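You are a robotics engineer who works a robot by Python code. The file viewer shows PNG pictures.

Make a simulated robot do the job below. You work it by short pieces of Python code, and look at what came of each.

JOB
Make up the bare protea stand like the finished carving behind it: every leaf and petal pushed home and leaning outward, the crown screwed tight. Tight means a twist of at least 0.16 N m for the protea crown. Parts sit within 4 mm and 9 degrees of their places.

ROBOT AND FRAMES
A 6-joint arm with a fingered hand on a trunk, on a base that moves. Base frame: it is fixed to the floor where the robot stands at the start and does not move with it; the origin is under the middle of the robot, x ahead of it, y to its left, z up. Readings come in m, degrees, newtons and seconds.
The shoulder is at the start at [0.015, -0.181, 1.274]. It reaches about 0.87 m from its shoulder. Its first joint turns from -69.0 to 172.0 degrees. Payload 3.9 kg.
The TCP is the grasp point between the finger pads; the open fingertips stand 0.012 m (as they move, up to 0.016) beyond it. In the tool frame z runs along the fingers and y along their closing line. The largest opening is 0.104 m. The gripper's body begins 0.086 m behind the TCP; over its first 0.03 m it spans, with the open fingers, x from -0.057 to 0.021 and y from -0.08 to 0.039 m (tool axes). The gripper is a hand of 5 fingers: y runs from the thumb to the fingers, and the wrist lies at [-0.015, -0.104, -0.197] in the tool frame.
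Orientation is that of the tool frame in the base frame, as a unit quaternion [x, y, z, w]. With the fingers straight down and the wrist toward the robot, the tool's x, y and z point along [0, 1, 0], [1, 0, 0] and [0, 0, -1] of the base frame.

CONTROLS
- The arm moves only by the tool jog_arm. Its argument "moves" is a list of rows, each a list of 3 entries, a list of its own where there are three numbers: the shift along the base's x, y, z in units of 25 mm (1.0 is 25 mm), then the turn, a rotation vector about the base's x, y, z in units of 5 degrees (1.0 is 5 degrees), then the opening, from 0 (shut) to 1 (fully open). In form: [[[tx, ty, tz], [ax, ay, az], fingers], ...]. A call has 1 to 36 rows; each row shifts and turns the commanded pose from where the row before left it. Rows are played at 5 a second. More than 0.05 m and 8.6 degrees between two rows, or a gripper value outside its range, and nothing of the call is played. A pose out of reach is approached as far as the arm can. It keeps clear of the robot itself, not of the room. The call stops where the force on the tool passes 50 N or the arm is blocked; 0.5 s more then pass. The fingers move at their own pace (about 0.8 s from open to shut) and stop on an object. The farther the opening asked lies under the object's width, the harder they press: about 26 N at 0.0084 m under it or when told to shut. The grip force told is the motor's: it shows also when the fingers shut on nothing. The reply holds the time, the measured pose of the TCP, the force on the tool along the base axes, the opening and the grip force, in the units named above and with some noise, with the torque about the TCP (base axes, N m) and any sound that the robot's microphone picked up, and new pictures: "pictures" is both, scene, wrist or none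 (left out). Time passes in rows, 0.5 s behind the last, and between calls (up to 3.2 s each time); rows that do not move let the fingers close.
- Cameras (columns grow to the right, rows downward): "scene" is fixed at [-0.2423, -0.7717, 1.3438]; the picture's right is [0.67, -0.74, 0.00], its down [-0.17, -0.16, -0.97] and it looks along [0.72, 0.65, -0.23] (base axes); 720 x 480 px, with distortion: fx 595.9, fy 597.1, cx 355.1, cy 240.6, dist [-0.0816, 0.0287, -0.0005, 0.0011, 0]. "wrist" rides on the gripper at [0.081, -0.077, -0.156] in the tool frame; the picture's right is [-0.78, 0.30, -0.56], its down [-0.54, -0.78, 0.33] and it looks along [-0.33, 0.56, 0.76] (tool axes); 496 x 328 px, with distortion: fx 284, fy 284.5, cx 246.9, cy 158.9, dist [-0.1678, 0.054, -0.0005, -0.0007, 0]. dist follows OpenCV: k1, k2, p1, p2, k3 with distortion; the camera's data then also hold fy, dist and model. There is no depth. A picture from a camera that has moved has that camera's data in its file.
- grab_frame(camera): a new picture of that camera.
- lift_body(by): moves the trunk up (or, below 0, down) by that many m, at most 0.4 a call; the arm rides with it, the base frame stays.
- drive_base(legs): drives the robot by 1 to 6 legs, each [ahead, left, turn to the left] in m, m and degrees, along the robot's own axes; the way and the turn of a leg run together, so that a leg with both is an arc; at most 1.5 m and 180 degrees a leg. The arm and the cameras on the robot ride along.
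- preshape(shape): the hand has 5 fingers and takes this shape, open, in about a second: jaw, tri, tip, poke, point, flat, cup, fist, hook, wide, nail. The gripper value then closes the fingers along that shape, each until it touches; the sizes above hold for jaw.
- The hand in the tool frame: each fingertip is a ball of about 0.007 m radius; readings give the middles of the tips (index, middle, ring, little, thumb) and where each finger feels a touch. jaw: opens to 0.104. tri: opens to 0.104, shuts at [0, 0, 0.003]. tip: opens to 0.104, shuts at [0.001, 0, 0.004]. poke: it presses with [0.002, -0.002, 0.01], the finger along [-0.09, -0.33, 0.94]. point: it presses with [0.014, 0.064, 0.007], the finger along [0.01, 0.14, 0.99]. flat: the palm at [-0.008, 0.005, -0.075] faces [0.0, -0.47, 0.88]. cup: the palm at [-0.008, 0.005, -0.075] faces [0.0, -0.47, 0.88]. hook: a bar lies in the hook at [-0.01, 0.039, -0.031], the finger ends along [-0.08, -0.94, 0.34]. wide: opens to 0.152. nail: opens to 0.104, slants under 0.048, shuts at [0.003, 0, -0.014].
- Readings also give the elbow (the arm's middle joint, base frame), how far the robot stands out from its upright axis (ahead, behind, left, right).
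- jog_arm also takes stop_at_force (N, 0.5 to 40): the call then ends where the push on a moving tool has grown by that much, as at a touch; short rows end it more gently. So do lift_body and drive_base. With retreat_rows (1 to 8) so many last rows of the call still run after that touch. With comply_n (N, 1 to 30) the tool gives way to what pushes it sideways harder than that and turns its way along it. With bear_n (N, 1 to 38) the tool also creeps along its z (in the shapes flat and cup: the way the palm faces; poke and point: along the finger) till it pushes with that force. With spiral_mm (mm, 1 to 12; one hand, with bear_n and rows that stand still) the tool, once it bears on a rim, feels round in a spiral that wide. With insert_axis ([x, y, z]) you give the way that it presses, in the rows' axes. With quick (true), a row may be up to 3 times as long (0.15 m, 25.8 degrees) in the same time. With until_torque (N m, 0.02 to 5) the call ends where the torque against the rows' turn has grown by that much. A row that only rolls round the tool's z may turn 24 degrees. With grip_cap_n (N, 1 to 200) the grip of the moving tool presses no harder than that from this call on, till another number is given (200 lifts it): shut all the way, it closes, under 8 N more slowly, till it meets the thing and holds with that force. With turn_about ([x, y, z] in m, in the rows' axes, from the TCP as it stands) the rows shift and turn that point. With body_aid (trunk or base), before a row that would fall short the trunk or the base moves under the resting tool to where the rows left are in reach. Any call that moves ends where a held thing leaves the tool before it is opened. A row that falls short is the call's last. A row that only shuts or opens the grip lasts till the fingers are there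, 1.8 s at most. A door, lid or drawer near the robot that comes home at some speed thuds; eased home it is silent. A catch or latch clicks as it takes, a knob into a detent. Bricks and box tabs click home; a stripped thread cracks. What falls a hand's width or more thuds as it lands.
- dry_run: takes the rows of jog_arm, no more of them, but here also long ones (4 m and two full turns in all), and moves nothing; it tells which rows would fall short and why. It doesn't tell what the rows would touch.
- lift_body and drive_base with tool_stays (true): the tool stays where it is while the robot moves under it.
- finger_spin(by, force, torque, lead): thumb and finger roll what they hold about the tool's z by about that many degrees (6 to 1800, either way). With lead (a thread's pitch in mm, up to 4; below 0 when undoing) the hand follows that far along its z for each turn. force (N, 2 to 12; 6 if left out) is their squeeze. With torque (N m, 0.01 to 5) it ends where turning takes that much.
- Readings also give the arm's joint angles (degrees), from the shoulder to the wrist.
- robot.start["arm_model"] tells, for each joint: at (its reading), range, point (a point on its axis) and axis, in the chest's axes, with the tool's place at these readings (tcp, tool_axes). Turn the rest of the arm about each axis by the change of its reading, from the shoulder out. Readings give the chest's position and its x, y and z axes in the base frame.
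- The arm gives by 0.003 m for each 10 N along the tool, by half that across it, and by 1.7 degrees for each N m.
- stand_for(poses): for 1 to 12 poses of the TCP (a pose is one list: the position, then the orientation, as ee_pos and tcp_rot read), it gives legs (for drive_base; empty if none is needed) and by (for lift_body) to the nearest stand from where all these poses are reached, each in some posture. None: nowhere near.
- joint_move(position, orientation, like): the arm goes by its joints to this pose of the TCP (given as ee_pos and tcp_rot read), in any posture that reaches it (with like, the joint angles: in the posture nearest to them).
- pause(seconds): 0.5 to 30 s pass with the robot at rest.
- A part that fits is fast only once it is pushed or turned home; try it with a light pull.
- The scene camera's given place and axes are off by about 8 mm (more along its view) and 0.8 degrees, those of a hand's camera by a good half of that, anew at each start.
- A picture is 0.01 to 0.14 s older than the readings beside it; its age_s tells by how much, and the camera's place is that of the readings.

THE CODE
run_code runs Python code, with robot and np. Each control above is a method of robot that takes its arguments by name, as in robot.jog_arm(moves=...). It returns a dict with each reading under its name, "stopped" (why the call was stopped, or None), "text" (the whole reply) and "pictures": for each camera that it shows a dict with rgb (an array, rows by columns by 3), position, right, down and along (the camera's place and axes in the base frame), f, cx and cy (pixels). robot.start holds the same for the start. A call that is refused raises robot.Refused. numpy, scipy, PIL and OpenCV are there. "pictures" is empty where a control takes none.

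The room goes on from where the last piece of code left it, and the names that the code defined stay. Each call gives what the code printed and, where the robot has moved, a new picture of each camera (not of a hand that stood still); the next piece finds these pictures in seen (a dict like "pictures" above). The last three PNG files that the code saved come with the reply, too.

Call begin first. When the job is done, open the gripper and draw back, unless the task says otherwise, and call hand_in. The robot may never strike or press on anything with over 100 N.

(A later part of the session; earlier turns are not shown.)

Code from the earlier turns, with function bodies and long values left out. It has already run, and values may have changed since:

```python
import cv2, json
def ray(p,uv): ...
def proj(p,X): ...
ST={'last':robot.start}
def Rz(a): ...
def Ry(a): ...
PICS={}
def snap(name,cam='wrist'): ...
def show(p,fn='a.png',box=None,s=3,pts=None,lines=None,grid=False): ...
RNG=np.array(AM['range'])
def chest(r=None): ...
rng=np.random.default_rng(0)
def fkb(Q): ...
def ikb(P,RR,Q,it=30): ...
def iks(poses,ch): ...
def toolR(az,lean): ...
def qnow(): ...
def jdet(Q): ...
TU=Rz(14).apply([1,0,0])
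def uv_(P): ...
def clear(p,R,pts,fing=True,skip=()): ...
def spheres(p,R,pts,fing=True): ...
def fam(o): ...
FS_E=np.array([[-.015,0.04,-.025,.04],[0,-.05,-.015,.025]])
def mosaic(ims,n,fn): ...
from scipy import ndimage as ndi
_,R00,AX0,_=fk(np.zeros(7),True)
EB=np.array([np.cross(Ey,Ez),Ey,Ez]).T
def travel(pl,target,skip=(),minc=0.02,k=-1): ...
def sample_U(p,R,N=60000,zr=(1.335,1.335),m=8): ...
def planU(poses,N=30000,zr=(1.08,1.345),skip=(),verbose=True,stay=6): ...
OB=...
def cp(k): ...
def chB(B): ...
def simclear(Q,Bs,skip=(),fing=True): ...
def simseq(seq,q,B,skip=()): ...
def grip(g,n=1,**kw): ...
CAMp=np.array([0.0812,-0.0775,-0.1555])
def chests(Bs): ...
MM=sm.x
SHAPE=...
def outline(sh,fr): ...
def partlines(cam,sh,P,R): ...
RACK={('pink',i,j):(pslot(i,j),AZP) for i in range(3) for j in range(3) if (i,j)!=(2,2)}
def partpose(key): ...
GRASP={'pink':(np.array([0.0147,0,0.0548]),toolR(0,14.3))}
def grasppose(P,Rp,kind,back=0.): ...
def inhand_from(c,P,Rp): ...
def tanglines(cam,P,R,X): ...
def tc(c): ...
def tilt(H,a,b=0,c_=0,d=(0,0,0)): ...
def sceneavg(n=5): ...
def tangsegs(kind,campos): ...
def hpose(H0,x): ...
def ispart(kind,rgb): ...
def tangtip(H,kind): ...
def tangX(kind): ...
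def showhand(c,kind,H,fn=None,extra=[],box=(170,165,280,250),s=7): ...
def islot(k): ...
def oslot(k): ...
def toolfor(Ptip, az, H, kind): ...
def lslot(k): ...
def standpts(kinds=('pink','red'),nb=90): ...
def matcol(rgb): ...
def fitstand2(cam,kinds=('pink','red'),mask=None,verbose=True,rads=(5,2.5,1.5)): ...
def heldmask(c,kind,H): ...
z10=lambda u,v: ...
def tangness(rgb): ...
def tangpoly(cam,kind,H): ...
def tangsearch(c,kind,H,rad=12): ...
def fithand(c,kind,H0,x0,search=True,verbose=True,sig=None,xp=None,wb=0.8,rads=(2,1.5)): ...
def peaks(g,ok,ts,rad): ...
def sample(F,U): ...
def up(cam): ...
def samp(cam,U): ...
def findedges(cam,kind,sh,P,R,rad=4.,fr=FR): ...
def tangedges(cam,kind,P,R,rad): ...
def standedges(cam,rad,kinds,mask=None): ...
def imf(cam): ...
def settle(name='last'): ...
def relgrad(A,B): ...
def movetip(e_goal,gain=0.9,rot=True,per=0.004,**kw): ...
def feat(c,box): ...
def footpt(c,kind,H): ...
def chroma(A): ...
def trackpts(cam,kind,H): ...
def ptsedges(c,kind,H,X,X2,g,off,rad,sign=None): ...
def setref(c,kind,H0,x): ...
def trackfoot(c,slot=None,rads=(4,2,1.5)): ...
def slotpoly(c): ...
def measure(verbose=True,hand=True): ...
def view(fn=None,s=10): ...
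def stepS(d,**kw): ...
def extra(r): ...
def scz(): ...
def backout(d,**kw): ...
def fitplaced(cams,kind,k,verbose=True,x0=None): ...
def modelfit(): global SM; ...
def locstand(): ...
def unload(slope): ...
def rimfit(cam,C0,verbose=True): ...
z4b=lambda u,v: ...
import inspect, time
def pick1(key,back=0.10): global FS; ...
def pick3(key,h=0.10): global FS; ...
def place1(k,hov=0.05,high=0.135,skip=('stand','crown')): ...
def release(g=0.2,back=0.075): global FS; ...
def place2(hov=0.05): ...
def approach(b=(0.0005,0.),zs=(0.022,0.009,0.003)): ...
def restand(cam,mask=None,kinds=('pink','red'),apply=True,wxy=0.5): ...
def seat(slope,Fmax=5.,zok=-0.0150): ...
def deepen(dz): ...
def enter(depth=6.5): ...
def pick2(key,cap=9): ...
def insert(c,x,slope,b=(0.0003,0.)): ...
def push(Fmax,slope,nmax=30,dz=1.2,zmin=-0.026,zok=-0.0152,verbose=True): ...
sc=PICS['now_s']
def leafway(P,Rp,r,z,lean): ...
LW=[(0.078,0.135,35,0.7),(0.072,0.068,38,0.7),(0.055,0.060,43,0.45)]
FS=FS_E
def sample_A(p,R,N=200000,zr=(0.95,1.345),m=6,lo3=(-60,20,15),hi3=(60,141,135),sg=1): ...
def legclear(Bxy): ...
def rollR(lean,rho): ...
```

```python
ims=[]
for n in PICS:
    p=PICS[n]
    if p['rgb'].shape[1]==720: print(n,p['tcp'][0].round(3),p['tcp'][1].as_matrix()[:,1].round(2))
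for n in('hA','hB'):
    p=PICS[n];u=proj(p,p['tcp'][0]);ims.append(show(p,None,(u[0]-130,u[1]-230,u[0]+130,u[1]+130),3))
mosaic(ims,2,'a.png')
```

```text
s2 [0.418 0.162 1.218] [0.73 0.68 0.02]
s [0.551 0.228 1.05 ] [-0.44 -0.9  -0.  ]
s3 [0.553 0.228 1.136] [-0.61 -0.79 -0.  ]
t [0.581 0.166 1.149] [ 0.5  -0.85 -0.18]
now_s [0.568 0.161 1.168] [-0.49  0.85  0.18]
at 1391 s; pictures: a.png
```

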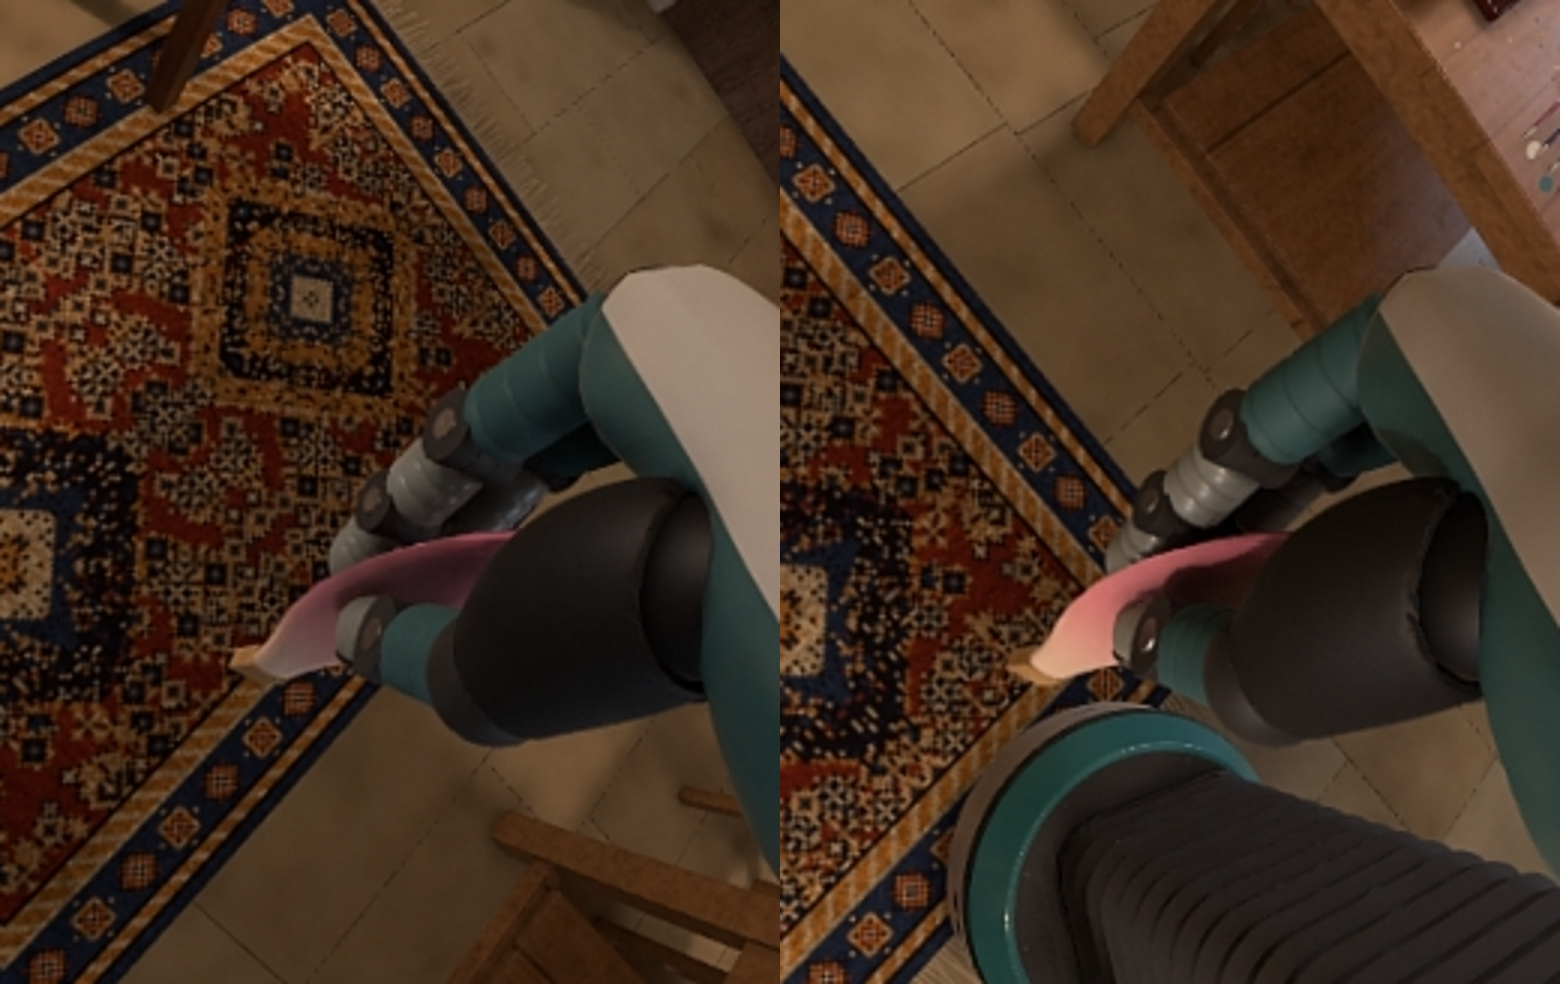

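```python
UMAX=-0.51
p0=np.array([0.115,-0.57,1.305]);tA=(p0,toolR(-60,0));tB=(p0,toolR(-150,0))
B=np.array([-0.09,0.08,-17,1.335]);o=fam(iks([tA],chB(B))[0]);print([(a[0].round(0),round(a[1]),round(a[2],3)) for a in o])
pl=dict(Q=np.array([o[0][0]]),B=B);travel(pl,tA)
ims=[]
for g in(0.05,0.35,0.7):
    grip(g,4);p=snap('hs%d'%(g*100),'scene');p['ft']=np.array(ST['last']['fingertips']);tp,tR=p['tcp'];u=proj(p,tp)
    L=[proj(p,tp+tR.apply([[-0.026,y,z] for z in(-0.1,0.02)])) for y in np.arange(-0.06,0.061,0.02)]+[proj(p,tp+tR.apply([[-0.026,y,z] for y in(-0.06,0.06)])) for z in np.arange(-0.1,0.021,0.02)]
    ims.append(show(p,None,(u[0]-130,u[1]-210,u[0]+130,u[1]+50),3,pts=proj(p,tp+tR.apply(p['ft'])),lines=L if g==0.05 else None))
    if g==0.05: ims.append(show(p,None,(u[0]-130,u[1]-210,u[0]+130,u[1]+50),3))
mosaic(ims,2,'a.png')
```

```text
[]
Traceback (most recent call last):
  File "code132", line 5, in <module>
    pl=dict(Q=np.array([o[0][0]]),B=B);travel(pl,tA)
                        ~^^^
IndexError: list index out of range
at 1391 s; pictures: none, as the robot has not moved
```

```python
for dz in(0,-0.04):
  tA=(p0+[0,0,dz],toolR(-60,0));tB=(tA[0],toolR(-150,0))
  print([(a[0].round(0),round(a[1]),round(a[2],3),np.sign(jdet(a[0])[0][0])) for a in iks([tA],chB(B))[0]])
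  pl=planU([tA,(tA[0],toolR(-105,0)),tB],zr=(1.28,1.345))
```

```text
[]
  sc32 [  10.  115.    0.   69.  -81.   71. -159.] [ -0.07   0.14 -20.08   1.28] m7 sv0.064 cl0.614
[]
  sc31 [   7.  115.    0.   78.  -90.   72. -138.] [-0.22  0.07 -8.08  1.28] m6 sv0.064 cl0.588
at 1391 s; pictures: none, as the robot has not moved
```

```python
tA=(p0+[0.02,0.02,-0.02],toolR(-60,0));pl=planU([tA],zr=(1.25,1.345));travel(pl,tA)
ims=[]
for g in(0.05,0.35,0.7):
    grip(g,4);p=snap('hs%d'%(g*100),'scene');p['ft']=np.array(ST['last']['fingertips']);tp,tR=p['tcp'];u=proj(p,tp)
    L=[proj(p,tp+tR.apply([[-0.026,y,z] for z in(-0.1,0.02)])) for y in np.arange(-0.06,0.061,0.02)]+[proj(p,tp+tR.apply([[-0.026,y,z] for y in(-0.06,0.06)])) for z in np.arange(-0.1,0.021,0.02)]
    ims.append(show(p,None,(u[0]-130,u[1]-210,u[0]+130,u[1]+50),3,pts=proj(p,tp+tR.apply(p['ft'])),lines=L if g==0.05 else None))
    if g==0.05: ims.append(show(p,None,(u[0]-130,u[1]-210,u[0]+130,u[1]+50),3))
mosaic(ims,2,'a.png')
```

```text
sc47 [   6.  118.    0.   78.  -81.   67. -150.] [ -0.07   0.13 -21.42   1.28] m22 sv0.071 cl0.659
route clearance 0.047 [('lift', 1.28), ('xy', [-0.07, 0.13]), ('turn', -21.42), ('lift', 1.28)]
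  left over [ 0.0166 -0.0012 -0.0043] 1.4
t1412 p [ 0.1367 -0.5554  1.2821] F [0.1, -0.4, 0.2] T [0.01, -0.02, 0.02] gap 0.021 gf 0.0 J [-9.0, 123.4, 0.0, 68.7, -68.8, 58.3, -156.5]
at 1416 s; pictures: scene, wrist, a.png
```

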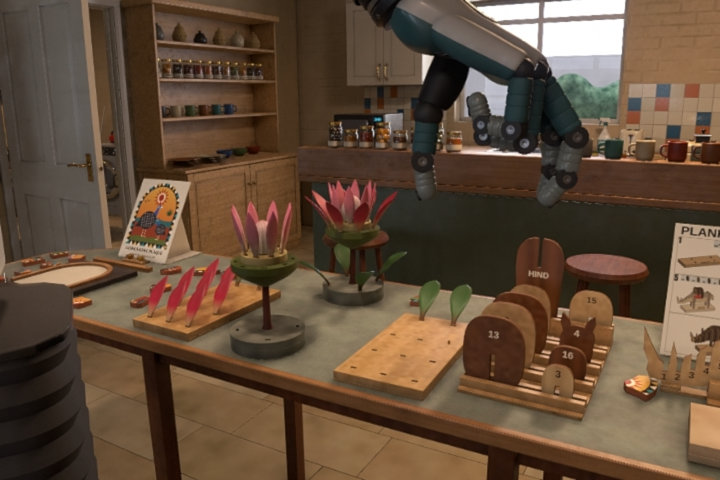

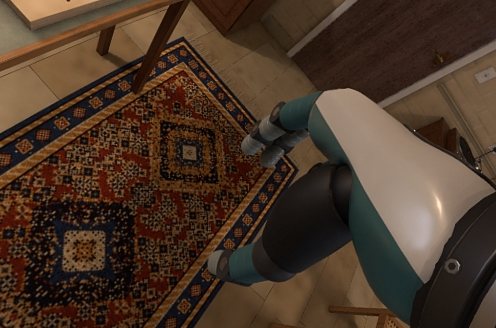

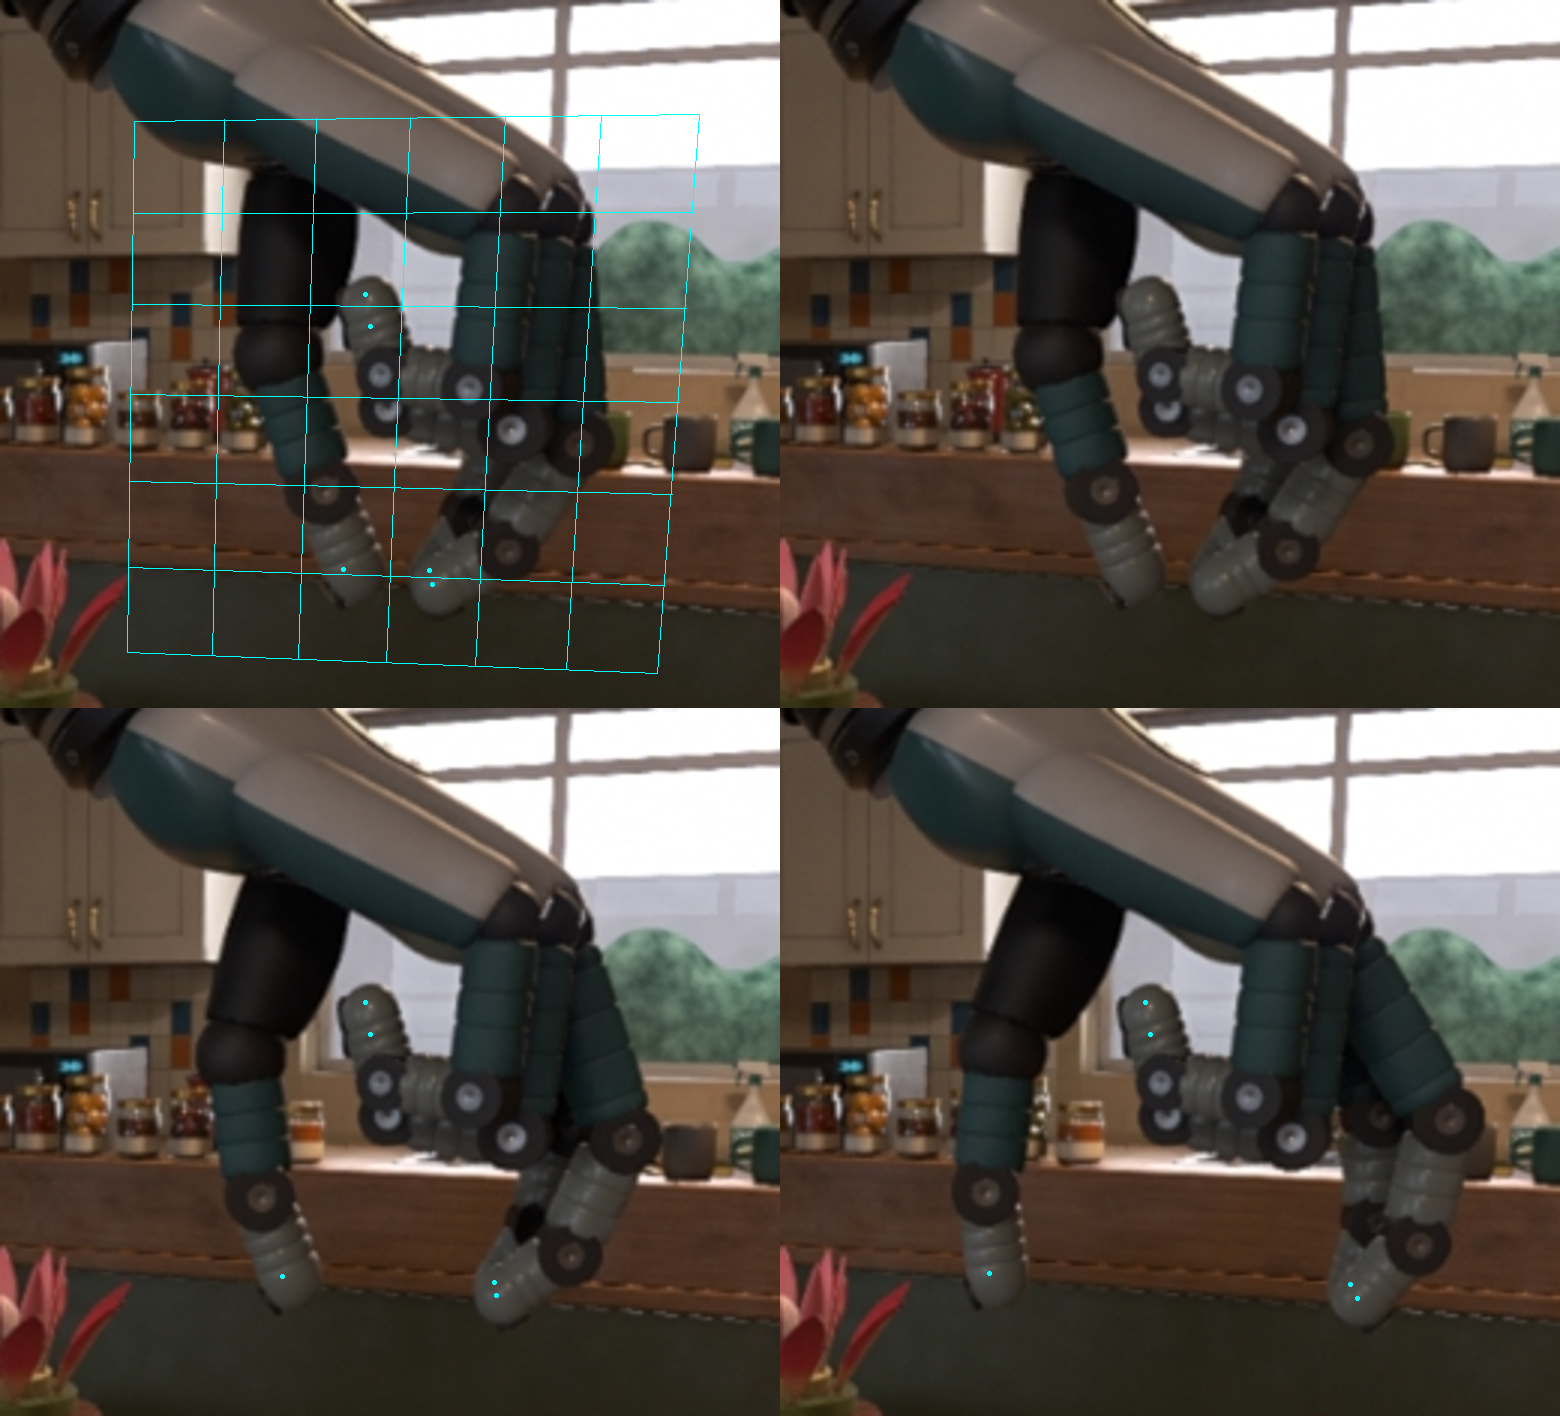

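```python
def scan(p,R,skip,sg,dsg,N=250000,svm=0.035,clm=0.01,m=7,zr=(0.98,1.345)):
    Q,B=sample_A(p,R,N=N,sg=sg,lo3=(-60,20,18),hi3=(70,141,110),m=m,zr=zr);u,v=uv_(B[:,:2]);d,sv=jdet(Q);cl=simclear(Q,B,skip,False)
    k=(sv>svm)&(cl>clm)&(d*dsg>0)&(legclear(B[:,:2])>0.015)
    if not k.any(): return None
    i=np.nonzero(k)[0][np.argmin(u[k])];return Q[i].round(0),B[i].round(2),'u %.3f v %.2f sv %.3f cl %.3f n %d'%(u[i],v[i],sv[i],cl[i],np.sum(k&(u<-0.4)))
for key in [('leaf','P',1),('leaf','P',0),('leaf','R',1),('leaf','R',0)]:
  P,Rp=partpose(key);print(key)
  for lean,rho in((43,0),):
    R=Rp*rollR(lean,rho);p=P+Rp.apply([0.041,-0.003,0.05])-R.apply([0,0,0.004])
    for sg in(1,-1):
        for dsg in(1,-1): print('  ',sg,dsg,scan(p,R,('pink','leafR','table'),sg,dsg))
```

```text
('leaf', 'P', 1)
   1 1 (array([  28.,   69.,    0.,   39., -119.,   95., -162.]), array([ 0.23, -0.26, 78.6 ,  1.21]), 'u -0.427 v -0.40 sv 0.041 cl 0.026 n 3')
   1 -1 (array([ -39.,  106.,    0.,   42.,  -43.,   76., -163.]), array([ 0.23, -0.32, 82.02,  1.15]), 'u -0.441 v -0.45 sv 0.036 cl 0.033 n 7')
   -1 1 (array([-36., 126.,   0.,  57., 146., -73.,  29.]), array([ 0.21, -0.3 , 73.56,  1.08]), 'u -0.453 v -0.43 sv 0.039 cl 0.029 n 21')
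   -1 -1 (array([  59.,   27.,    0.,   36.,   17., -100.,   17.]), array([ 0.23, -0.19, 53.4 ,  1.24]), 'u -0.410 v -0.33 sv 0.036 cl 0.027 n 1')
('leaf', 'P', 0)
   1 1 (array([  51.,   58.,    0.,   29., -142.,   97., -163.]), array([ 0.23, -0.27, 79.  ,  1.22]), 'u -0.434 v -0.40 sv 0.038 cl 0.037 n 6')
   1 -1 (array([ -14.,  111.,    0.,   38.,  -56.,   94., -165.]), array([ 0.19, -0.21, 77.11,  1.01]), 'u -0.456 v -0.34 sv 0.041 cl 0.022 n 8')
   -1 1 (array([-30., 127.,   0.,  56., 144., -78.,  30.]), array([ 0.19, -0.23, 73.42,  1.04]), 'u -0.457 v -0.36 sv 0.041 cl 0.061 n 24')
   -1 -1 (array([  49.,   50.,    0.,   47.,   37., -106.,   35.]), array([ 0.23, -0.29, 80.22,  1.2 ]), 'u -0.437 v -0.42 sv 0.035 cl 0.013 n 5')
('leaf', 'R', 1)
   1 1 None
   1 -1 None
   -1 1 None
   -1 -1 None
('leaf', 'R', 0)
   1 1 (array([  50.,   59.,    0.,   30., -145.,   98.,  159.]), array([ 0.09,  0.83, 38.79,  1.22]), 'u -0.301 v 0.70 sv 0.039 cl 0.086 n 0')
   1 -1 (array([-52., 127.,   0.,  30., -24.,  84., 165.]), array([ 0.03,  0.71, 41.56,  1.07]), 'u -0.388 v 0.59 sv 0.039 cl 0.086 n 0')
   -1 1 (array([-40., 134.,   0.,  46., 154., -81.,  21.]), array([ 0.04,  0.41, 65.09,  1.04]), 'u -0.454 v 0.30 sv 0.037 cl 0.086 n 6')
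   -1 -1 (array([  33.,   62.,    0.,   63.,   55., -108.,   20.]), array([ 0.05,  0.64, 55.87,  1.18]), 'u -0.380 v 0.52 sv 0.037 cl 0.051 n 0')
at 1416 s; pictures: none, as the robot has not moved
```

```python
grip(0.3,2); print(MM)
def wristpic(name):
    p=snap(name,'scene');p['q']=qnow();p['ch']=chest();P,RR,axs,pts=fkb(p['q'][None]);c,C=p['ch'];pts=pts[0]@C.T+c;tp,tR=p['tcp']
    S,rad=spheres(tp[None],tR.as_matrix()[None],pts[None]);L=[]
    a=np.linspace(0,2*np.pi,40)
    for s,r_ in zip(S[0],rad): L.append(proj(p,s+r_*(np.outer(np.cos(a),p['right'])+np.outer(np.sin(a),p['down']))))
    return show(p,None,(200,0,720,480),2,lines=[l for l in L if np.all(np.abs(l-350)<600)]),show(p,None,(200,0,720,480),2)
tB=(np.array([0.18,-0.52,1.09]),toolR(-150,0));print(np.round(uv_(tB[0]),2))
pl=planU([tB],zr=(1.15,1.345));travel(pl,tB);a1,a2=wristpic('wr1');mosaic([a1,a2],2,'a.png')
```

```text
[ 0.9241  0.3071  0.0628  1.1224  0.1291  1.0941 34.2744]
[-0.54 -0.64]
  sc50 [-33. 126.   0.  81. -78.  86. -45.] [ -0.02   0.1  -15.14   1.3 ] m21 sv0.092 cl0.423
route clearance 0.423 [('lift', 1.3), ('xy', [-0.02, 0.1]), ('turn', -15.14), ('lift', 1.3)]
  left over [ 0.0001  0.0001 -0.0004] 0.7
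t1427 p [ 0.1827 -0.5203  1.0897] F [0.6, 0.3, -0.4] T [0.03, 0.0, 0.02] gap 0.032 gf 0.0 J [-40.6, 128.7, 0.0, 72.0, -73.6, 83.0, -51.2]
at 1427 s; pictures: scene, wrist
```

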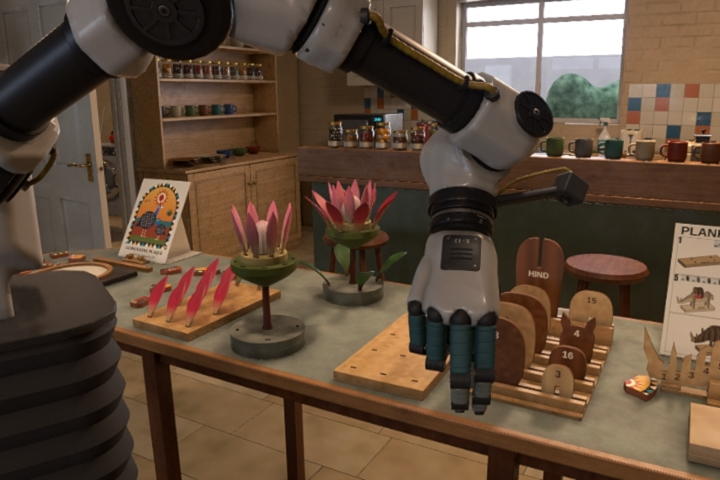

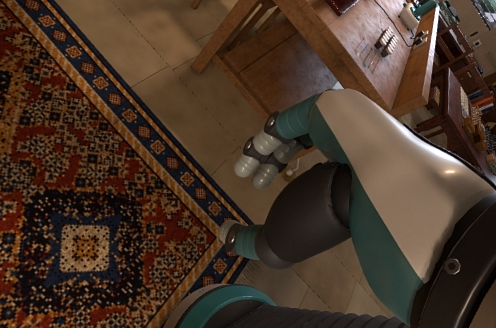

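```python
a1.save('b.png')
p=PICS['wr1'];P,RR,axs,pts=fkb(p['q'][None]);c,C=p['ch'];pts=pts[0]@C.T+c;axs=axs[0]@C.T;tp,tR=p['tcp']
L=[proj(p,np.array([pts[i]-0.06*axs[i],pts[i],pts[i]+0.06*axs[i]])) for i in(3,4,5)]
show(p,'c.png',(330,20,630,300),4,lines=L,pts=list(proj(p,pts[2:]))+list(proj(p,np.array([pts[i]+0.06*axs[i] for i in(3,4,5)])))+[proj(p,tp+tR.apply(CAMp))],grid=20)
print(((pts-p['position'])@p['along']).round(3));print(tR.inv().apply(pts-tp).round(3));print(tR.inv().apply(axs).round(2))
```

```text
[0.664 0.607 0.448 0.462 0.587 0.566]
[[-0.572 -0.072 -0.208]
 [-0.523 -0.022 -0.209]
 [-0.231  0.049 -0.349]
 [-0.137  0.021 -0.324]
 [-0.016 -0.105 -0.198]
 [-0.016 -0.072 -0.154]]
[[ 0.7   0.71 -0.01]
 [-0.54  0.53 -0.65]
 [-0.08 -0.81 -0.59]
 [ 0.78 -0.42  0.47]
 [-0.62 -0.63  0.47]
 [-0.    0.6   0.8 ]]
at 1427 s; pictures: b.png, c.png
```

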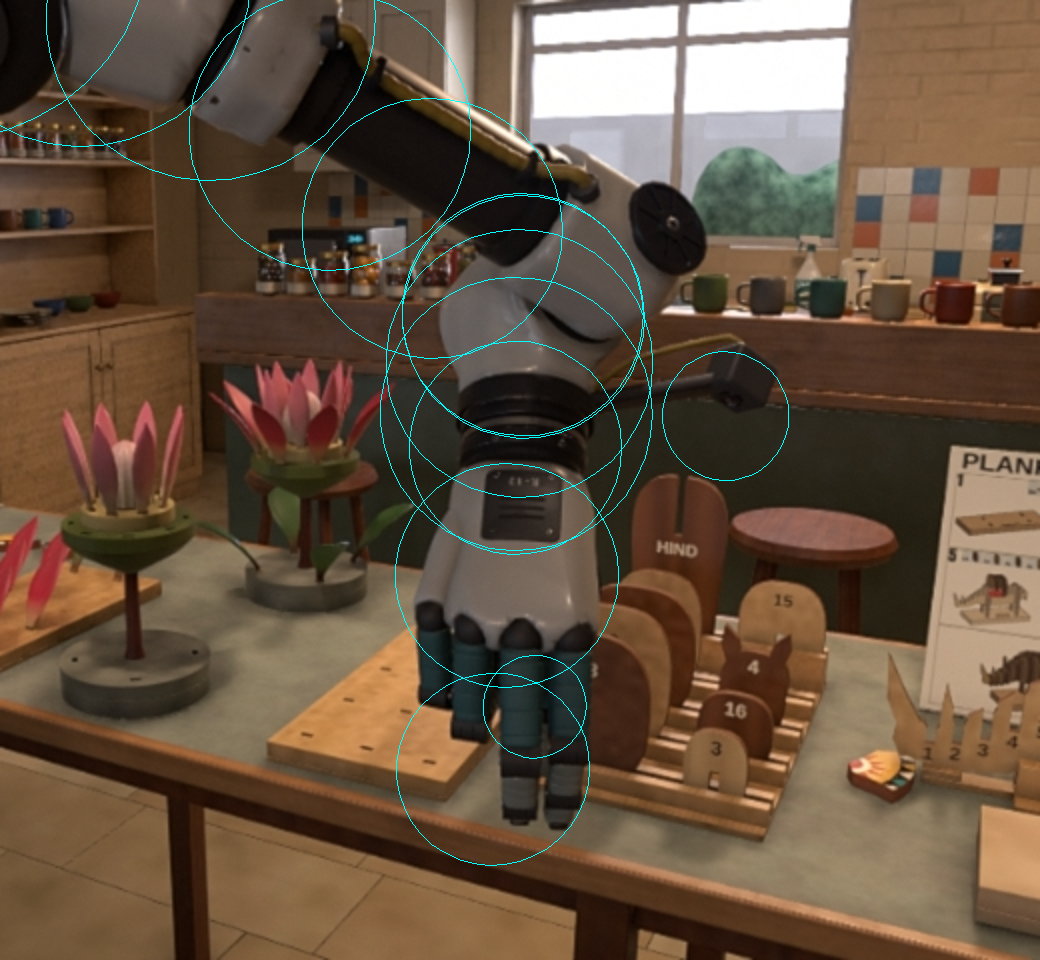

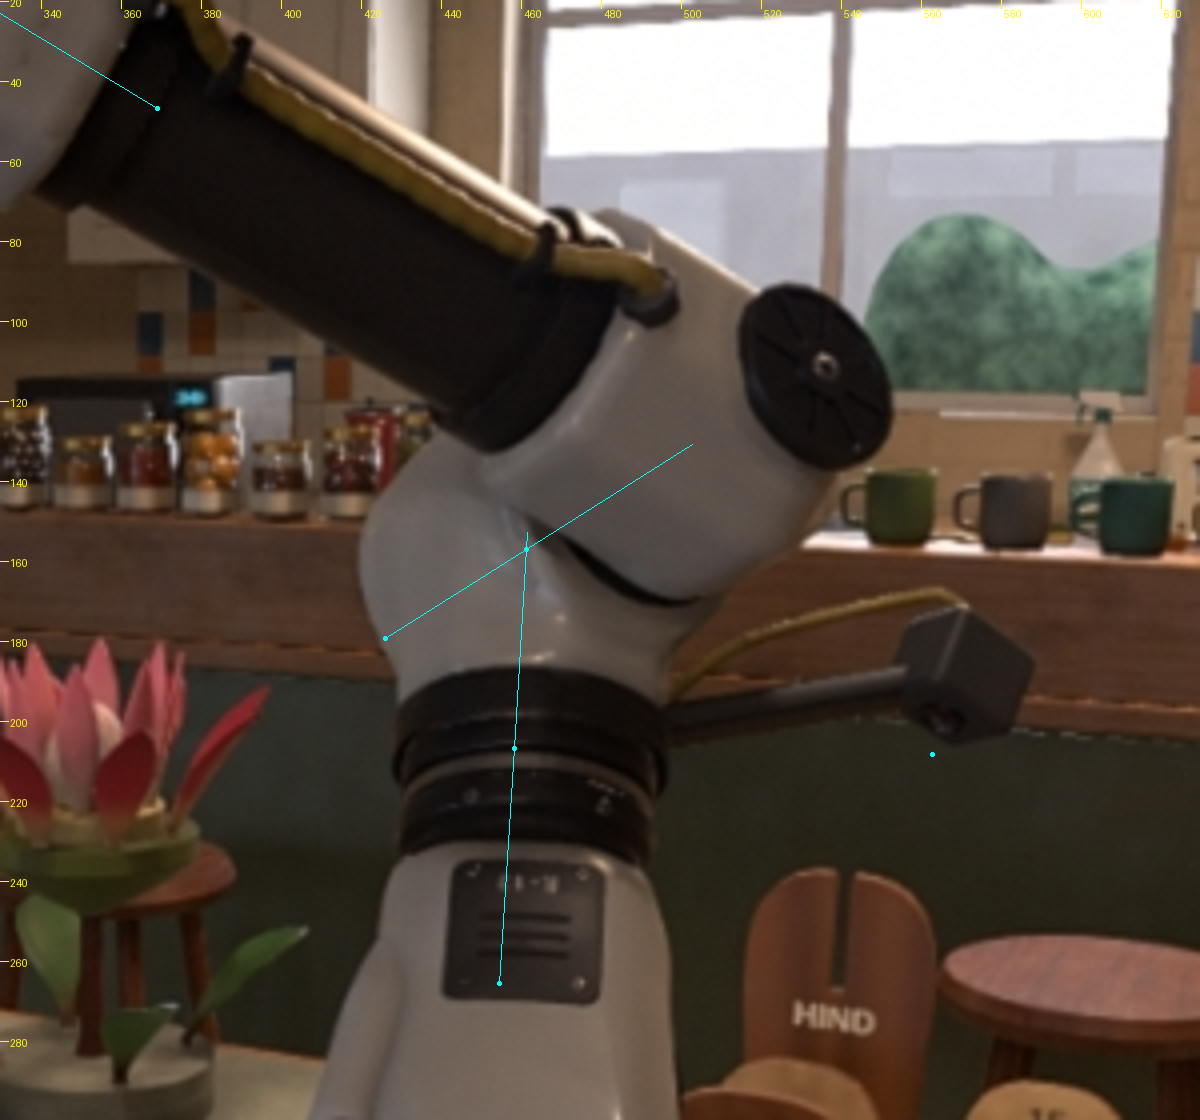

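```python
def sdfgrid(poly):
    M=np.zeros((800,700),np.uint8);cv2.fillPoly(M,[np.array([[r*1000,(z-0.7)*1000] for r,z in poly]).round().astype(np.int32)],1)
    return (ndi.distance_transform_edt(1-M)-ndi.distance_transform_edt(M))/1000
def odist(P,skip=()):
    u,v=uv_(P);z=P[...,2];D=np.full(u.shape,9.)
    for k,o in OB.items():
        if k in skip: continue
        if o[0]=='p':
            r=np.hypot(u-o[1],v-o[2]);D=np.minimum(D,o[3][np.clip((z-0.7)*1000,0,799).astype(int),np.clip(r*1000,0,699).astype(int)]);continue
        if o[0]=='b':
            h=np.hypot(np.maximum(0,np.maximum(o[1]-u,u-o[2])),np.maximum(0,np.maximum(o[3]-v,v-o[4])));top=o[5]
        else: h=np.maximum(0,np.hypot(u-o[1],v-o[2])-o[3]);top=o[4]
        D=np.minimum(D,np.where(h>0,np.hypot(h,np.maximum(0,z-top)),z-top))
    return D
FULL=[(0,.8),(.087,.8),(.087,.84),(.125,.885),(.162,.908),(.162,.916),(.075,.916),(.075,.995),(.10,1.045),(.135,1.087),(.135,1.095),(.072,1.125),(0,1.125)]
PINKS=[(0,.8),(.087,.8),(.087,.842),(.02,.85),(.02,.95),(.076,.98),(.076,1.002),(.058,1.02),(.072,1.125),(0,1.125)]
um,vm=uv_(MM[:2]);OB['model']=('p',um,vm,sdfgrid(FULL));OB.pop('modelleaves',None);OB.pop('crown',None);OB['stand']=('p',0,0,sdfgrid(PINKS))
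HS=np.array([[-0.016,-0.072,-0.154,0.038],[-0.016,-0.045,-0.125,0.042],[-0.018,-0.01,-0.10,0.042],[-0.036,0.024,-0.075,0.024],[0.003,0.028,-0.078,0.021],[0.088,-0.088,-0.172,0.023],[0.045,-0.085,-0.168,0.016],[0.004,-0.03,-0.07,0.02]])
def fingers(g,held=None):
    y=0.008+0.052*g
    F=[[-0.033,0.02,-0.045,0.02],[-0.03,0.,-0.046,0.016],[-0.009,0.035+0.035*g,-0.033,0.011],[0.011,0.024+0.035*g,-0.033,0.011],[-0.009,y+0.013,-0.008,0.009],[0.01,y+0.008,-0.012,0.009],[-0.009,y,0.004,0.008],[0.009,y,0.004,0.008],[0,-y,0.003,0.008],[0,-y-0.006,-0.018,0.01],[0.002,-0.026-0.028*g,-0.048,0.012]]
    if held is not None:
        kind,H=held;sh=SHAPE[kind]
        for fr in(0.1,0.3,0.5): F.append(np.r_[H[0]+H[1].apply(outline(sh,np.array([fr])).mean((0,1))[0]),np.interp(fr,np.linspace(0,1,10),sh['w'])/1000+0.002])
        F.append(np.r_[H[0]+H[1].apply([0,0,-0.011]),0.009])
    return np.array(F)
def spheres(p,R,pts,fing=True):
    S=[];rad=[]
    for a,b,ts,rr in [(1,2,(.5,.75,1),.075),(2,3,(.5,1),.06)]:
        for t in ts: S.append(pts[:,a]*(1-t)+pts[:,b]*t);rad.append(rr)
    ax=pts[:,6];f=pts[:,7]
    for t,rr in((0.04,.05),(0.09,.042),(0.13,.042),(0.17,.042)): S.append(pts[:,3]+t*f);rad.append(rr)
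    for t,rr in((0.005,.046),(-0.035,.045),(-0.07,.043)): S.append(pts[:,4]+t*ax);rad.append(rr)
    for s in (np.r_[HS,FS] if fing else HS): S.append(p+R@s[:3]);rad.append(s[3])
    return np.stack(S,1),np.array(rad)
def simclear(Q,Bs,skip=(),fing=True):
    c,Cm=chests(Bs);P,RR,axs,pts=fkb(Q);pw=np.einsum('nij,nkj->nki',Cm,pts)+c[:,None];aw=np.einsum('nij,nkj->nki',Cm,axs[:,[4,3]])
    return clear(np.einsum('nij,nj->ni',Cm,P)+c,Cm@RR,np.concatenate([pw,aw],1),fing,skip)
def jpath(q0,q1,ch=None,n=None):
    c,C=ch or chest();n=n or max(2,int(np.abs(q1-q0).max()/2)+1)
    Q=q0+(q1-q0)*np.linspace(0,1,n+1)[:,None];p,R,axs,pts=fkb(Q);d,sv=jdet(Q)
    return dict(Q=Q,p=p@C.T+c,R=C@R,pts=np.concatenate([pts@C.T+c,axs[:,[4,3]]@C.T],1),same=(np.all(d>0) or np.all(d<0)),sv=sv.min())
FS_E=fingers(0.3);FS=FS_E
p=PICS['wr1'];J=jpath(p['q'],p['q'],p['ch']);S,rad=spheres(J['p'][:1],J['R'][:1],J['pts'][:1]);a=np.linspace(0,2*np.pi,40)
L=[proj(p,s+r_*(np.outer(np.cos(a),p['right'])+np.outer(np.sin(a),p['down']))) for s,r_ in zip(S[0],rad)]
show(p,'a.png',(200,0,640,440),2,lines=[l for l in L if np.all(np.abs(l-350)<600)])
for key in [('leaf','P',1),('leaf','P',0),('leaf','R',1),('leaf','R',0)]:
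  P,Rp=partpose(key);print(key)
  for lean,rho in((44,0),):
    R=Rp*rollR(lean,rho);p=P+Rp.apply([0.041,-0.003,0.05])-R.apply([0,0,0.004])
    for sg,dsg in((1,-1),(-1,1)): print('  ',sg,dsg,scan(p,R,('pink','leafR','table'),sg,dsg))
```

```text
('leaf', 'P', 1)
   1 -1 (array([ -45.,  125.,    0.,   43.,  -28.,   79., -164.]), array([ 0.24, -0.32, 70.38,  1.09]), 'u -0.437 v -0.45 sv 0.055 cl 0.042 n 5')
   -1 1 (array([-43., 134.,   0.,  44., 155., -82.,  11.]), array([ 0.17, -0.13, 58.29,  1.05]), 'u -0.458 v -0.26 sv 0.035 cl 0.042 n 15')
('leaf', 'P', 0)
   1 -1 (array([ -47.,  110.,    0.,   35.,  -33.,   78., -164.]), array([ 0.22, -0.29, 84.86,  1.12]), 'u -0.447 v -0.43 sv 0.036 cl 0.031 n 6')
   -1 1 (array([-35., 127.,   0.,  49., 147., -81.,  25.]), array([ 0.18, -0.21, 73.27,  1.05]), 'u -0.465 v -0.34 sv 0.035 cl 0.028 n 21')
('leaf', 'R', 1)
   1 -1 None
   -1 1 None
('leaf', 'R', 0)
   1 -1 (array([ -43.,  116.,    0.,   36.,  -33.,   82., -164.]), array([ 0.08,  0.31, 77.29,  1.09]), 'u -0.438 v 0.19 sv 0.042 cl 0.014 n 1')
   -1 1 (array([-34., 133.,   0.,  50., 152., -81.,  31.]), array([ 0.08,  0.3 , 72.65,  1.02]), 'u -0.441 v 0.19 sv 0.041 cl 0.042 n 5')
at 1427 s; pictures: a.png
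```

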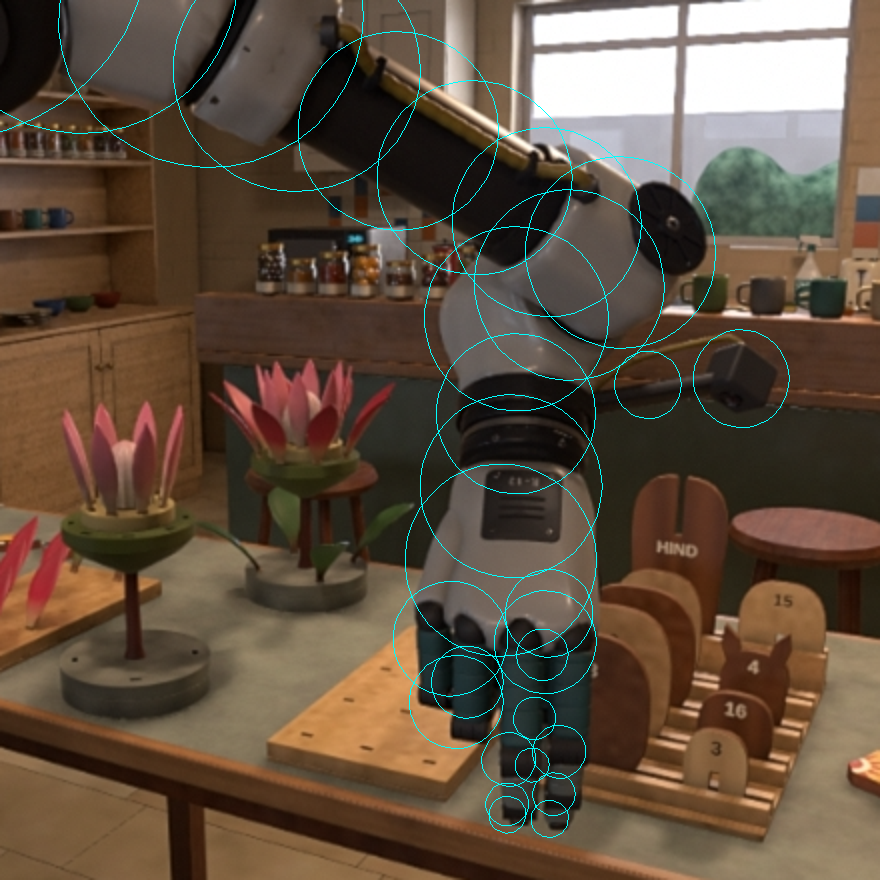

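```python
def partballs(kind,P,R):
    sh=SHAPE[kind];fr=np.array([0.1,0.25,0.4,0.55,0.7,0.82,0.92]);O=outline(sh,fr).mean(1);w=np.interp(fr,np.linspace(0,1,10),sh['w'])/1000;C=O.mean(0)
    X=np.r_[C*0.5+O[0]*0.5,C*0.5+O[1]*0.5,outline(sh,np.array([0.98])).mean((0,1))];return np.c_[P+R.apply(X),np.r_[w*0.5+0.002,w*0.5+0.002,0.005]]
_od=odist
def odist(P,skip=()):
    u,v=uv_(P);z=P[...,2];D=np.full(u.shape,9.)
    for k,o in OB.items():
        if k in skip: continue
        if o[0]=='s':
            near=np.linalg.norm(P-o[1][:,:3].mean(0),axis=-1);d=near-0.075;m=near<0.25
            if m.any(): d[m]=(np.linalg.norm(P[m][:,None]-o[1][:,:3],axis=-1)-o[1][:,3]).min(1)
            D=np.minimum(D,d);continue
        if o[0]=='p':
            r=np.hypot(u-o[1],v-o[2]);D=np.minimum(D,o[3][np.clip((z-0.7)*1000,0,799).astype(int),np.clip(r*1000,0,699).astype(int)]);continue
        if o[0]=='b':
            h=np.hypot(np.maximum(0,np.maximum(o[1]-u,u-o[2])),np.maximum(0,np.maximum(o[3]-v,v-o[4])));top=o[5]
        else: h=np.maximum(0,np.hypot(u-o[1],v-o[2])-o[3]);top=o[4]
        D=np.minimum(D,np.where(h>0,np.hypot(h,np.maximum(0,z-top)),z-top))
    return D
REDS=[(0,.8),(.087,.8),(.087,.842),(.02,.85),(.02,.95),(.076,.98),(.076,1.002),(.10,1.045),(.135,1.087),(.135,1.095),(.072,1.125),(0,1.125)]
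OB['model']=('p',um,vm,sdfgrid(REDS));L=[];c=cp('m2');c1_=cp('m1');L1=[]
for k in range(4):
    a=MM[6]+22.5+90*k;P=np.r_[MM[:2],0.842]+Rz(a).apply([0.067,0,0]);OB['ml%d'%k]=('s',partballs('leaf',P,Rz(a)));L+=partlines(c,SHAPE['leaf'],P,Rz(a));L1+=partlines(c1_,SHAPE['leaf'],P,Rz(a))
mosaic([show(c,None,(0,0,330,328),2,lines=L),show(c1_,None,(0,0,330,328),2,lines=L1)],2,'a.png')
OB.pop('pink');OB.pop('leafR');OB.pop('red')
for k in RACK: OB[k]=('s',partballs(k[0],*partpose(k)))
OB['table']=('b',-0.13,0.62,-1.6,1.4,0.802);OB['rackP']=('b',-0.10,0.275,-0.41,-0.21,0.828);OB['rackR']=('b',-0.095,0.29,0.17,0.37,0.828)
for key in [('leaf','R',1)]:
  P,Rp=partpose(key);print(key)
  for lean,rho in((44,0),(44,-6),(42,0)):
    R=Rp*rollR(lean,rho);p=P+Rp.apply([0.041,-0.003,0.05])-R.apply([0,0,0.004])
    for sg,dsg in((1,-1),(-1,1)): print('  ',lean,rho,sg,dsg,scan(p,R,(key,),sg,dsg))
```

```text
('leaf', 'R', 1)
   44 0 1 -1 (array([-41., 114.,   0.,  94., -59.,  43., -92.]), array([  0.51,   0.04, 102.96,   1.24]), 'u -0.081 v -0.17 sv 0.063 cl 0.014 n 0')
   44 0 -1 1 (array([-43., 137.,   0.,  44., 157., -82.,  12.]), array([ 0.04,  0.44, 55.06,  1.04]), 'u -0.441 v 0.33 sv 0.037 cl 0.024 n 1')
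   44 -6 1 -1 (array([-45., 124.,   0.,  31., -36.,  84., 140.]), array([ 0.15,  0.94, 21.75,  1.06]), 'u -0.211 v 0.79 sv 0.041 cl 0.010 n 0')
   44 -6 -1 1 (array([-44., 136.,   0.,  48., 152., -79.,  12.]), array([ 0.05,  0.43, 57.22,  1.05]), 'u -0.440 v 0.32 sv 0.040 cl 0.045 n 3')
   42 0 1 -1 (array([-51., 125.,   0.,  98., -56.,  32., -91.]), array([ 0.51,  0.09, 97.2 ,  1.26]), 'u -0.073 v -0.13 sv 0.067 cl 0.022 n 0')
   42 0 -1 1 (array([-44., 128.,   0.,  51., 150., -72.,  19.]), array([ 0.05,  0.39, 63.89,  1.1 ]), 'u -0.446 v 0.28 sv 0.036 cl 0.026 n 4')
at 1427 s; pictures: a.png
```

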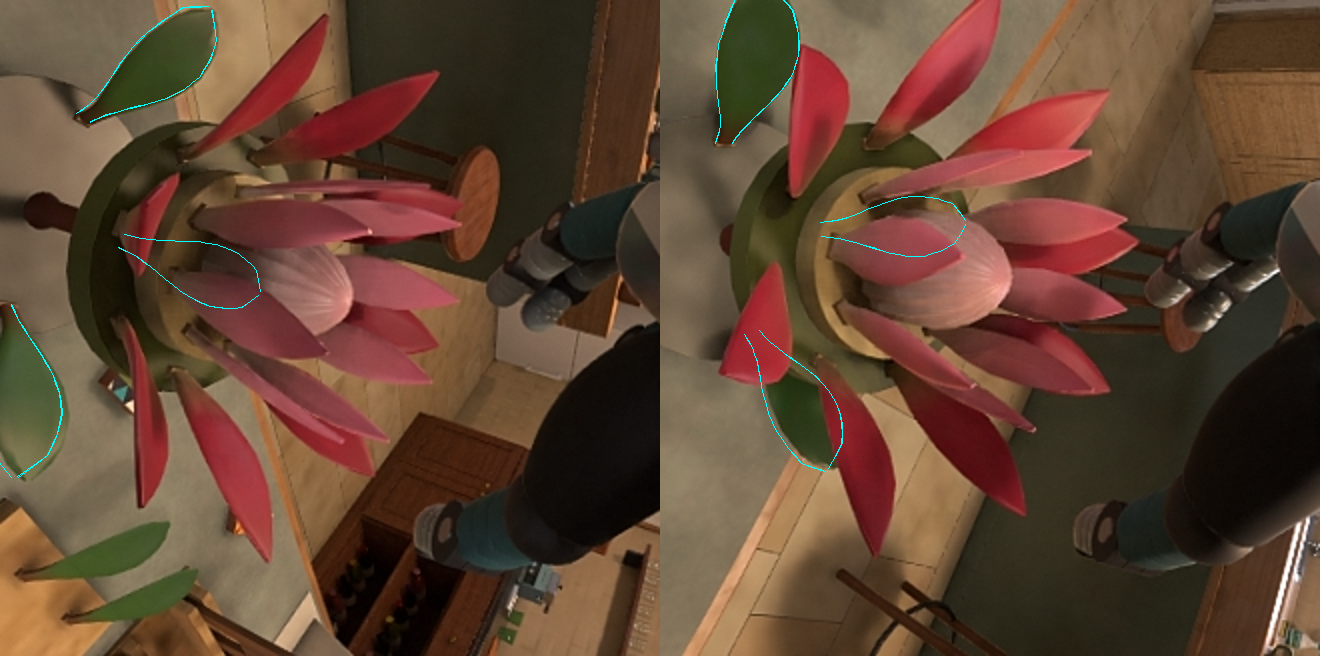

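```python
FAMI=(1,-1)
def baseclear(Bs):
    Bs=np.atleast_2d(Bs);u,v=uv_(Bs[:,:2]);a=np.radians(14-Bs[:,2]);x0=-0.03+0.29*(1.345-Bs[:,3])
    sup=x0*np.cos(a)+0.135*np.abs(np.cos(a))+0.118*np.abs(np.sin(a))+0.05
    return np.minimum(-0.13-u-sup-0.01,legclear(Bs[:,:2])+0.012)
_src=inspect.getsource(spheres).replace("(1,2,(.5,.75,1),.075)","(1,2,(0,.25,.5,.75,1),.072)");exec(_src)
def simclear(Q,Bs,skip=(),fing=True):
    c,Cm=chests(Bs);P,RR,axs,pts=fkb(Q);pw=np.einsum('nij,nkj->nki',Cm,pts)+c[:,None];aw=np.einsum('nij,nkj->nki',Cm,axs[:,[4,3]])
    return np.minimum(clear(np.einsum('nij,nj->ni',Cm,P)+c,Cm@RR,np.concatenate([pw,aw],1),fing,skip),baseclear(Bs))
def infam(Q):
    Q=np.atleast_2d(Q);return (jdet(Q)[0]*FAMI[1]>0)&(Q[:,1]>92)&(Q[:,5]*FAMI[0]>0)
def fam(o): return [a for a in o if infam(a[0])[0]]
def sample_U(p,R,N=60000,zr=(1.335,1.335),m=7):
    Q,B=sample_A(np.array(p),R,N=N*4,zr=zr,m=m,lo3=(-59,98,22),hi3=(10,140,135),sg=FAMI[0])
    if len(Q)==0: return Q,B
    u,v=uv_(B[:,:2]);k=(u<UMAX)&(v>-0.7)&(v<0.85)&(u>-0.95)&(baseclear(B)>0.02);Q,B=Q[k],B[k]
    if len(Q)==0: return Q,B
    k=infam(Q);return Q[k],B[k]
def evalcfg(Q,B,poses,skip=()):
    c,Cm=chests(B);M=np.full(len(Q),99.);SV=M.copy();CL=M.copy();OKK=np.ones(len(Q),bool);Qs=[]
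    for p,R in poses:
        Pc=np.einsum('nji,nj->ni',Cm,np.array(p)-c);Rc=Cm.transpose(0,2,1)@R.as_matrix()
        Q2,ok,mg,sv=ikb(Pc,Rc,Q,8)
        OKK&=ok&(np.abs(Q2-Q).max(1)<50)&infam(Q2);Q=Q2;M=np.minimum(M,mg);SV=np.minimum(SV,sv);Qs.append(Q)
        CL=np.minimum(CL,simclear(Q,B,skip,False))
    return np.stack(Qs,1),OKK,M,SV,CL,None
exec(inspect.getsource(simseq).replace("jdet(q1)[0][0]>0","jdet(q1)[0][0]*FAMI[1]<0").replace("np.all(d<0)","np.all(d*FAMI[1]>0)"))
GRASP['leaf']=(np.array([0.041,-0.003,0.050]),toolR(0,44))
LW=[(0.075,0.125,33,0.7),(0.070,0.068,35,0.7),(0.055,0.060,40,0.45)]
def leafway(P,Rp,r,z,lean): return P+Rp.apply([r,-0.003,z]),Rp*toolR(0,lean)
def leafpick_poses(key):
    P,Rp=partpose(key);g=grasppose(P,Rp,'leaf');return [g,(g[0]+[0,0,0.03],g[1]),(g[0]+[0,0,0.06]-0.02*TU,g[1])]+[leafway(P,Rp,*w[:3]) for w in LW[::-1]]
def leafplace_poses(k):
    S,az=lslot(k);P=S+[0,0,0.0025];Rp=Rz(az);g=grasppose(P,Rp,'leaf');return [g]+[leafway(P,Rp,*w[:3]) for w in LW[::-1]]+[(g[0]+[0,0,0.04],g[1]),(g[0]+Rp.apply([0.02,0,0.09]),g[1])]
UMAX=-0.39;t0=time.time()
for FAMI in((1,-1),(-1,1)):
    print(FAMI)
    for key in [('leaf','P',1),('leaf','P',0),('leaf','R',1),('leaf','R',0)]:
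        print(key,end=' ');pl=planU(leafpick_poses(key),skip=(key,),zr=(1.0,1.345),N=60000)
        print(None if pl is None else np.round(uv_(pl['B'][:2]),3))
    for k in range(4):
        print('slot',k,end=' ');pl=planU(leafplace_poses(k),zr=(1.0,1.345))
        print(None if pl is None else np.round(uv_(pl['B'][:2]),3))
FAMI=(1,-1);print(time.time()-t0)
```

```text
(1, -1)
('leaf', 'P', 1)   sc26 [ -44.  117.    0.   55.  -37.   68. -161.] [ 0.26 -0.26 69.91  1.15] m11 sv0.059 cl0.025
[-0.404 -0.401]
('leaf', 'P', 0)   sc32 [ -22.  111.    0.   57.  -52.   80. -152.] [ 0.25 -0.23 74.47  1.08] m20 sv0.055 cl0.019
[-0.404 -0.37 ]
('leaf', 'R', 1) None
('leaf', 'R', 0)   sc15 [ -34.  112.    0.   36.  -41.   86. -164.] [ 0.07  0.33 78.24  1.07] m8 sv0.039 cl0.010
[-0.442  0.212]
slot 0   sc36 [ -24.  118.    0.   98.  -62.   61. -145.] [ 0.2   0.02 79.2   1.16] m23 sv0.068 cl0.008
[-0.39  -0.118]
slot 1   sc39 [-39. 124.   0.  56. -39.  60.  12.] [-0.09  0.9   2.65  1.11] m20 sv0.065 cl0.042
[-0.46   0.803]
slot 2   sc46 [-25. 125.   0. 102. -64.  45.  11.] [-0.13  0.05 47.93  1.15] m20 sv0.073 cl0.043
[-0.701 -0.013]
slot 3   sc46 [ -42.  122.    0.   84.  -44.   48. -110.] [ 0.04  0.13 44.18  1.21] m24 sv0.075 cl0.041
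[-0.518  0.03 ]
(-1, 1)
('leaf', 'P', 1)   sc34 [-25. 125.   0.  63. 140. -77.  30.] [ 0.21 -0.25 68.97  1.04] m20 sv0.044 cl0.042
[-0.442 -0.379]
('leaf', 'P', 0)   sc31 [-24. 124.   0.  70. 136. -74.  30.] [ 0.19 -0.1  63.68  1.06] m22 sv0.045 cl0.019
[-0.425 -0.234]
('leaf', 'R', 1)   sc29 [-34. 128.   0.  58. 145. -76.  22.] [ 0.06  0.4  61.78  1.06] m18 sv0.042 cl0.023
[-0.43   0.286]
('leaf', 'R', 0)   sc28 [-19. 121.   0.  61. 134. -83.  29.] [ 0.05  0.45 66.87  1.03] m23 sv0.040 cl0.019
[-0.434  0.335]
slot 0   sc33 [-42. 124.   0.  82. 126. -53. -23.] [-0.    0.59 34.17  1.2 ] m21 sv0.038 cl0.040
[-0.448  0.485]
slot 1   sc37 [-21. 121.   0. 101. 106. -57. -79.] [-0.24  0.39 45.45  1.13] m21 sv0.048 cl0.042
[-0.73   0.347]
slot 2   sc35 [-13. 120.   0.  86. 125. -63. 152.] [-0.24  0.41 27.98  1.07] m20 sv0.044 cl0.040
[-0.725  0.366]
slot 3   sc30 [-15. 119.   0. 103. 118. -55. 147.] [ 0.23 -0.39 96.51  1.12] m21 sv0.041 cl0.036
[-0.464 -0.518]
45.04039454460144
at 1427 s; pictures: none, as the robot has not moved
```

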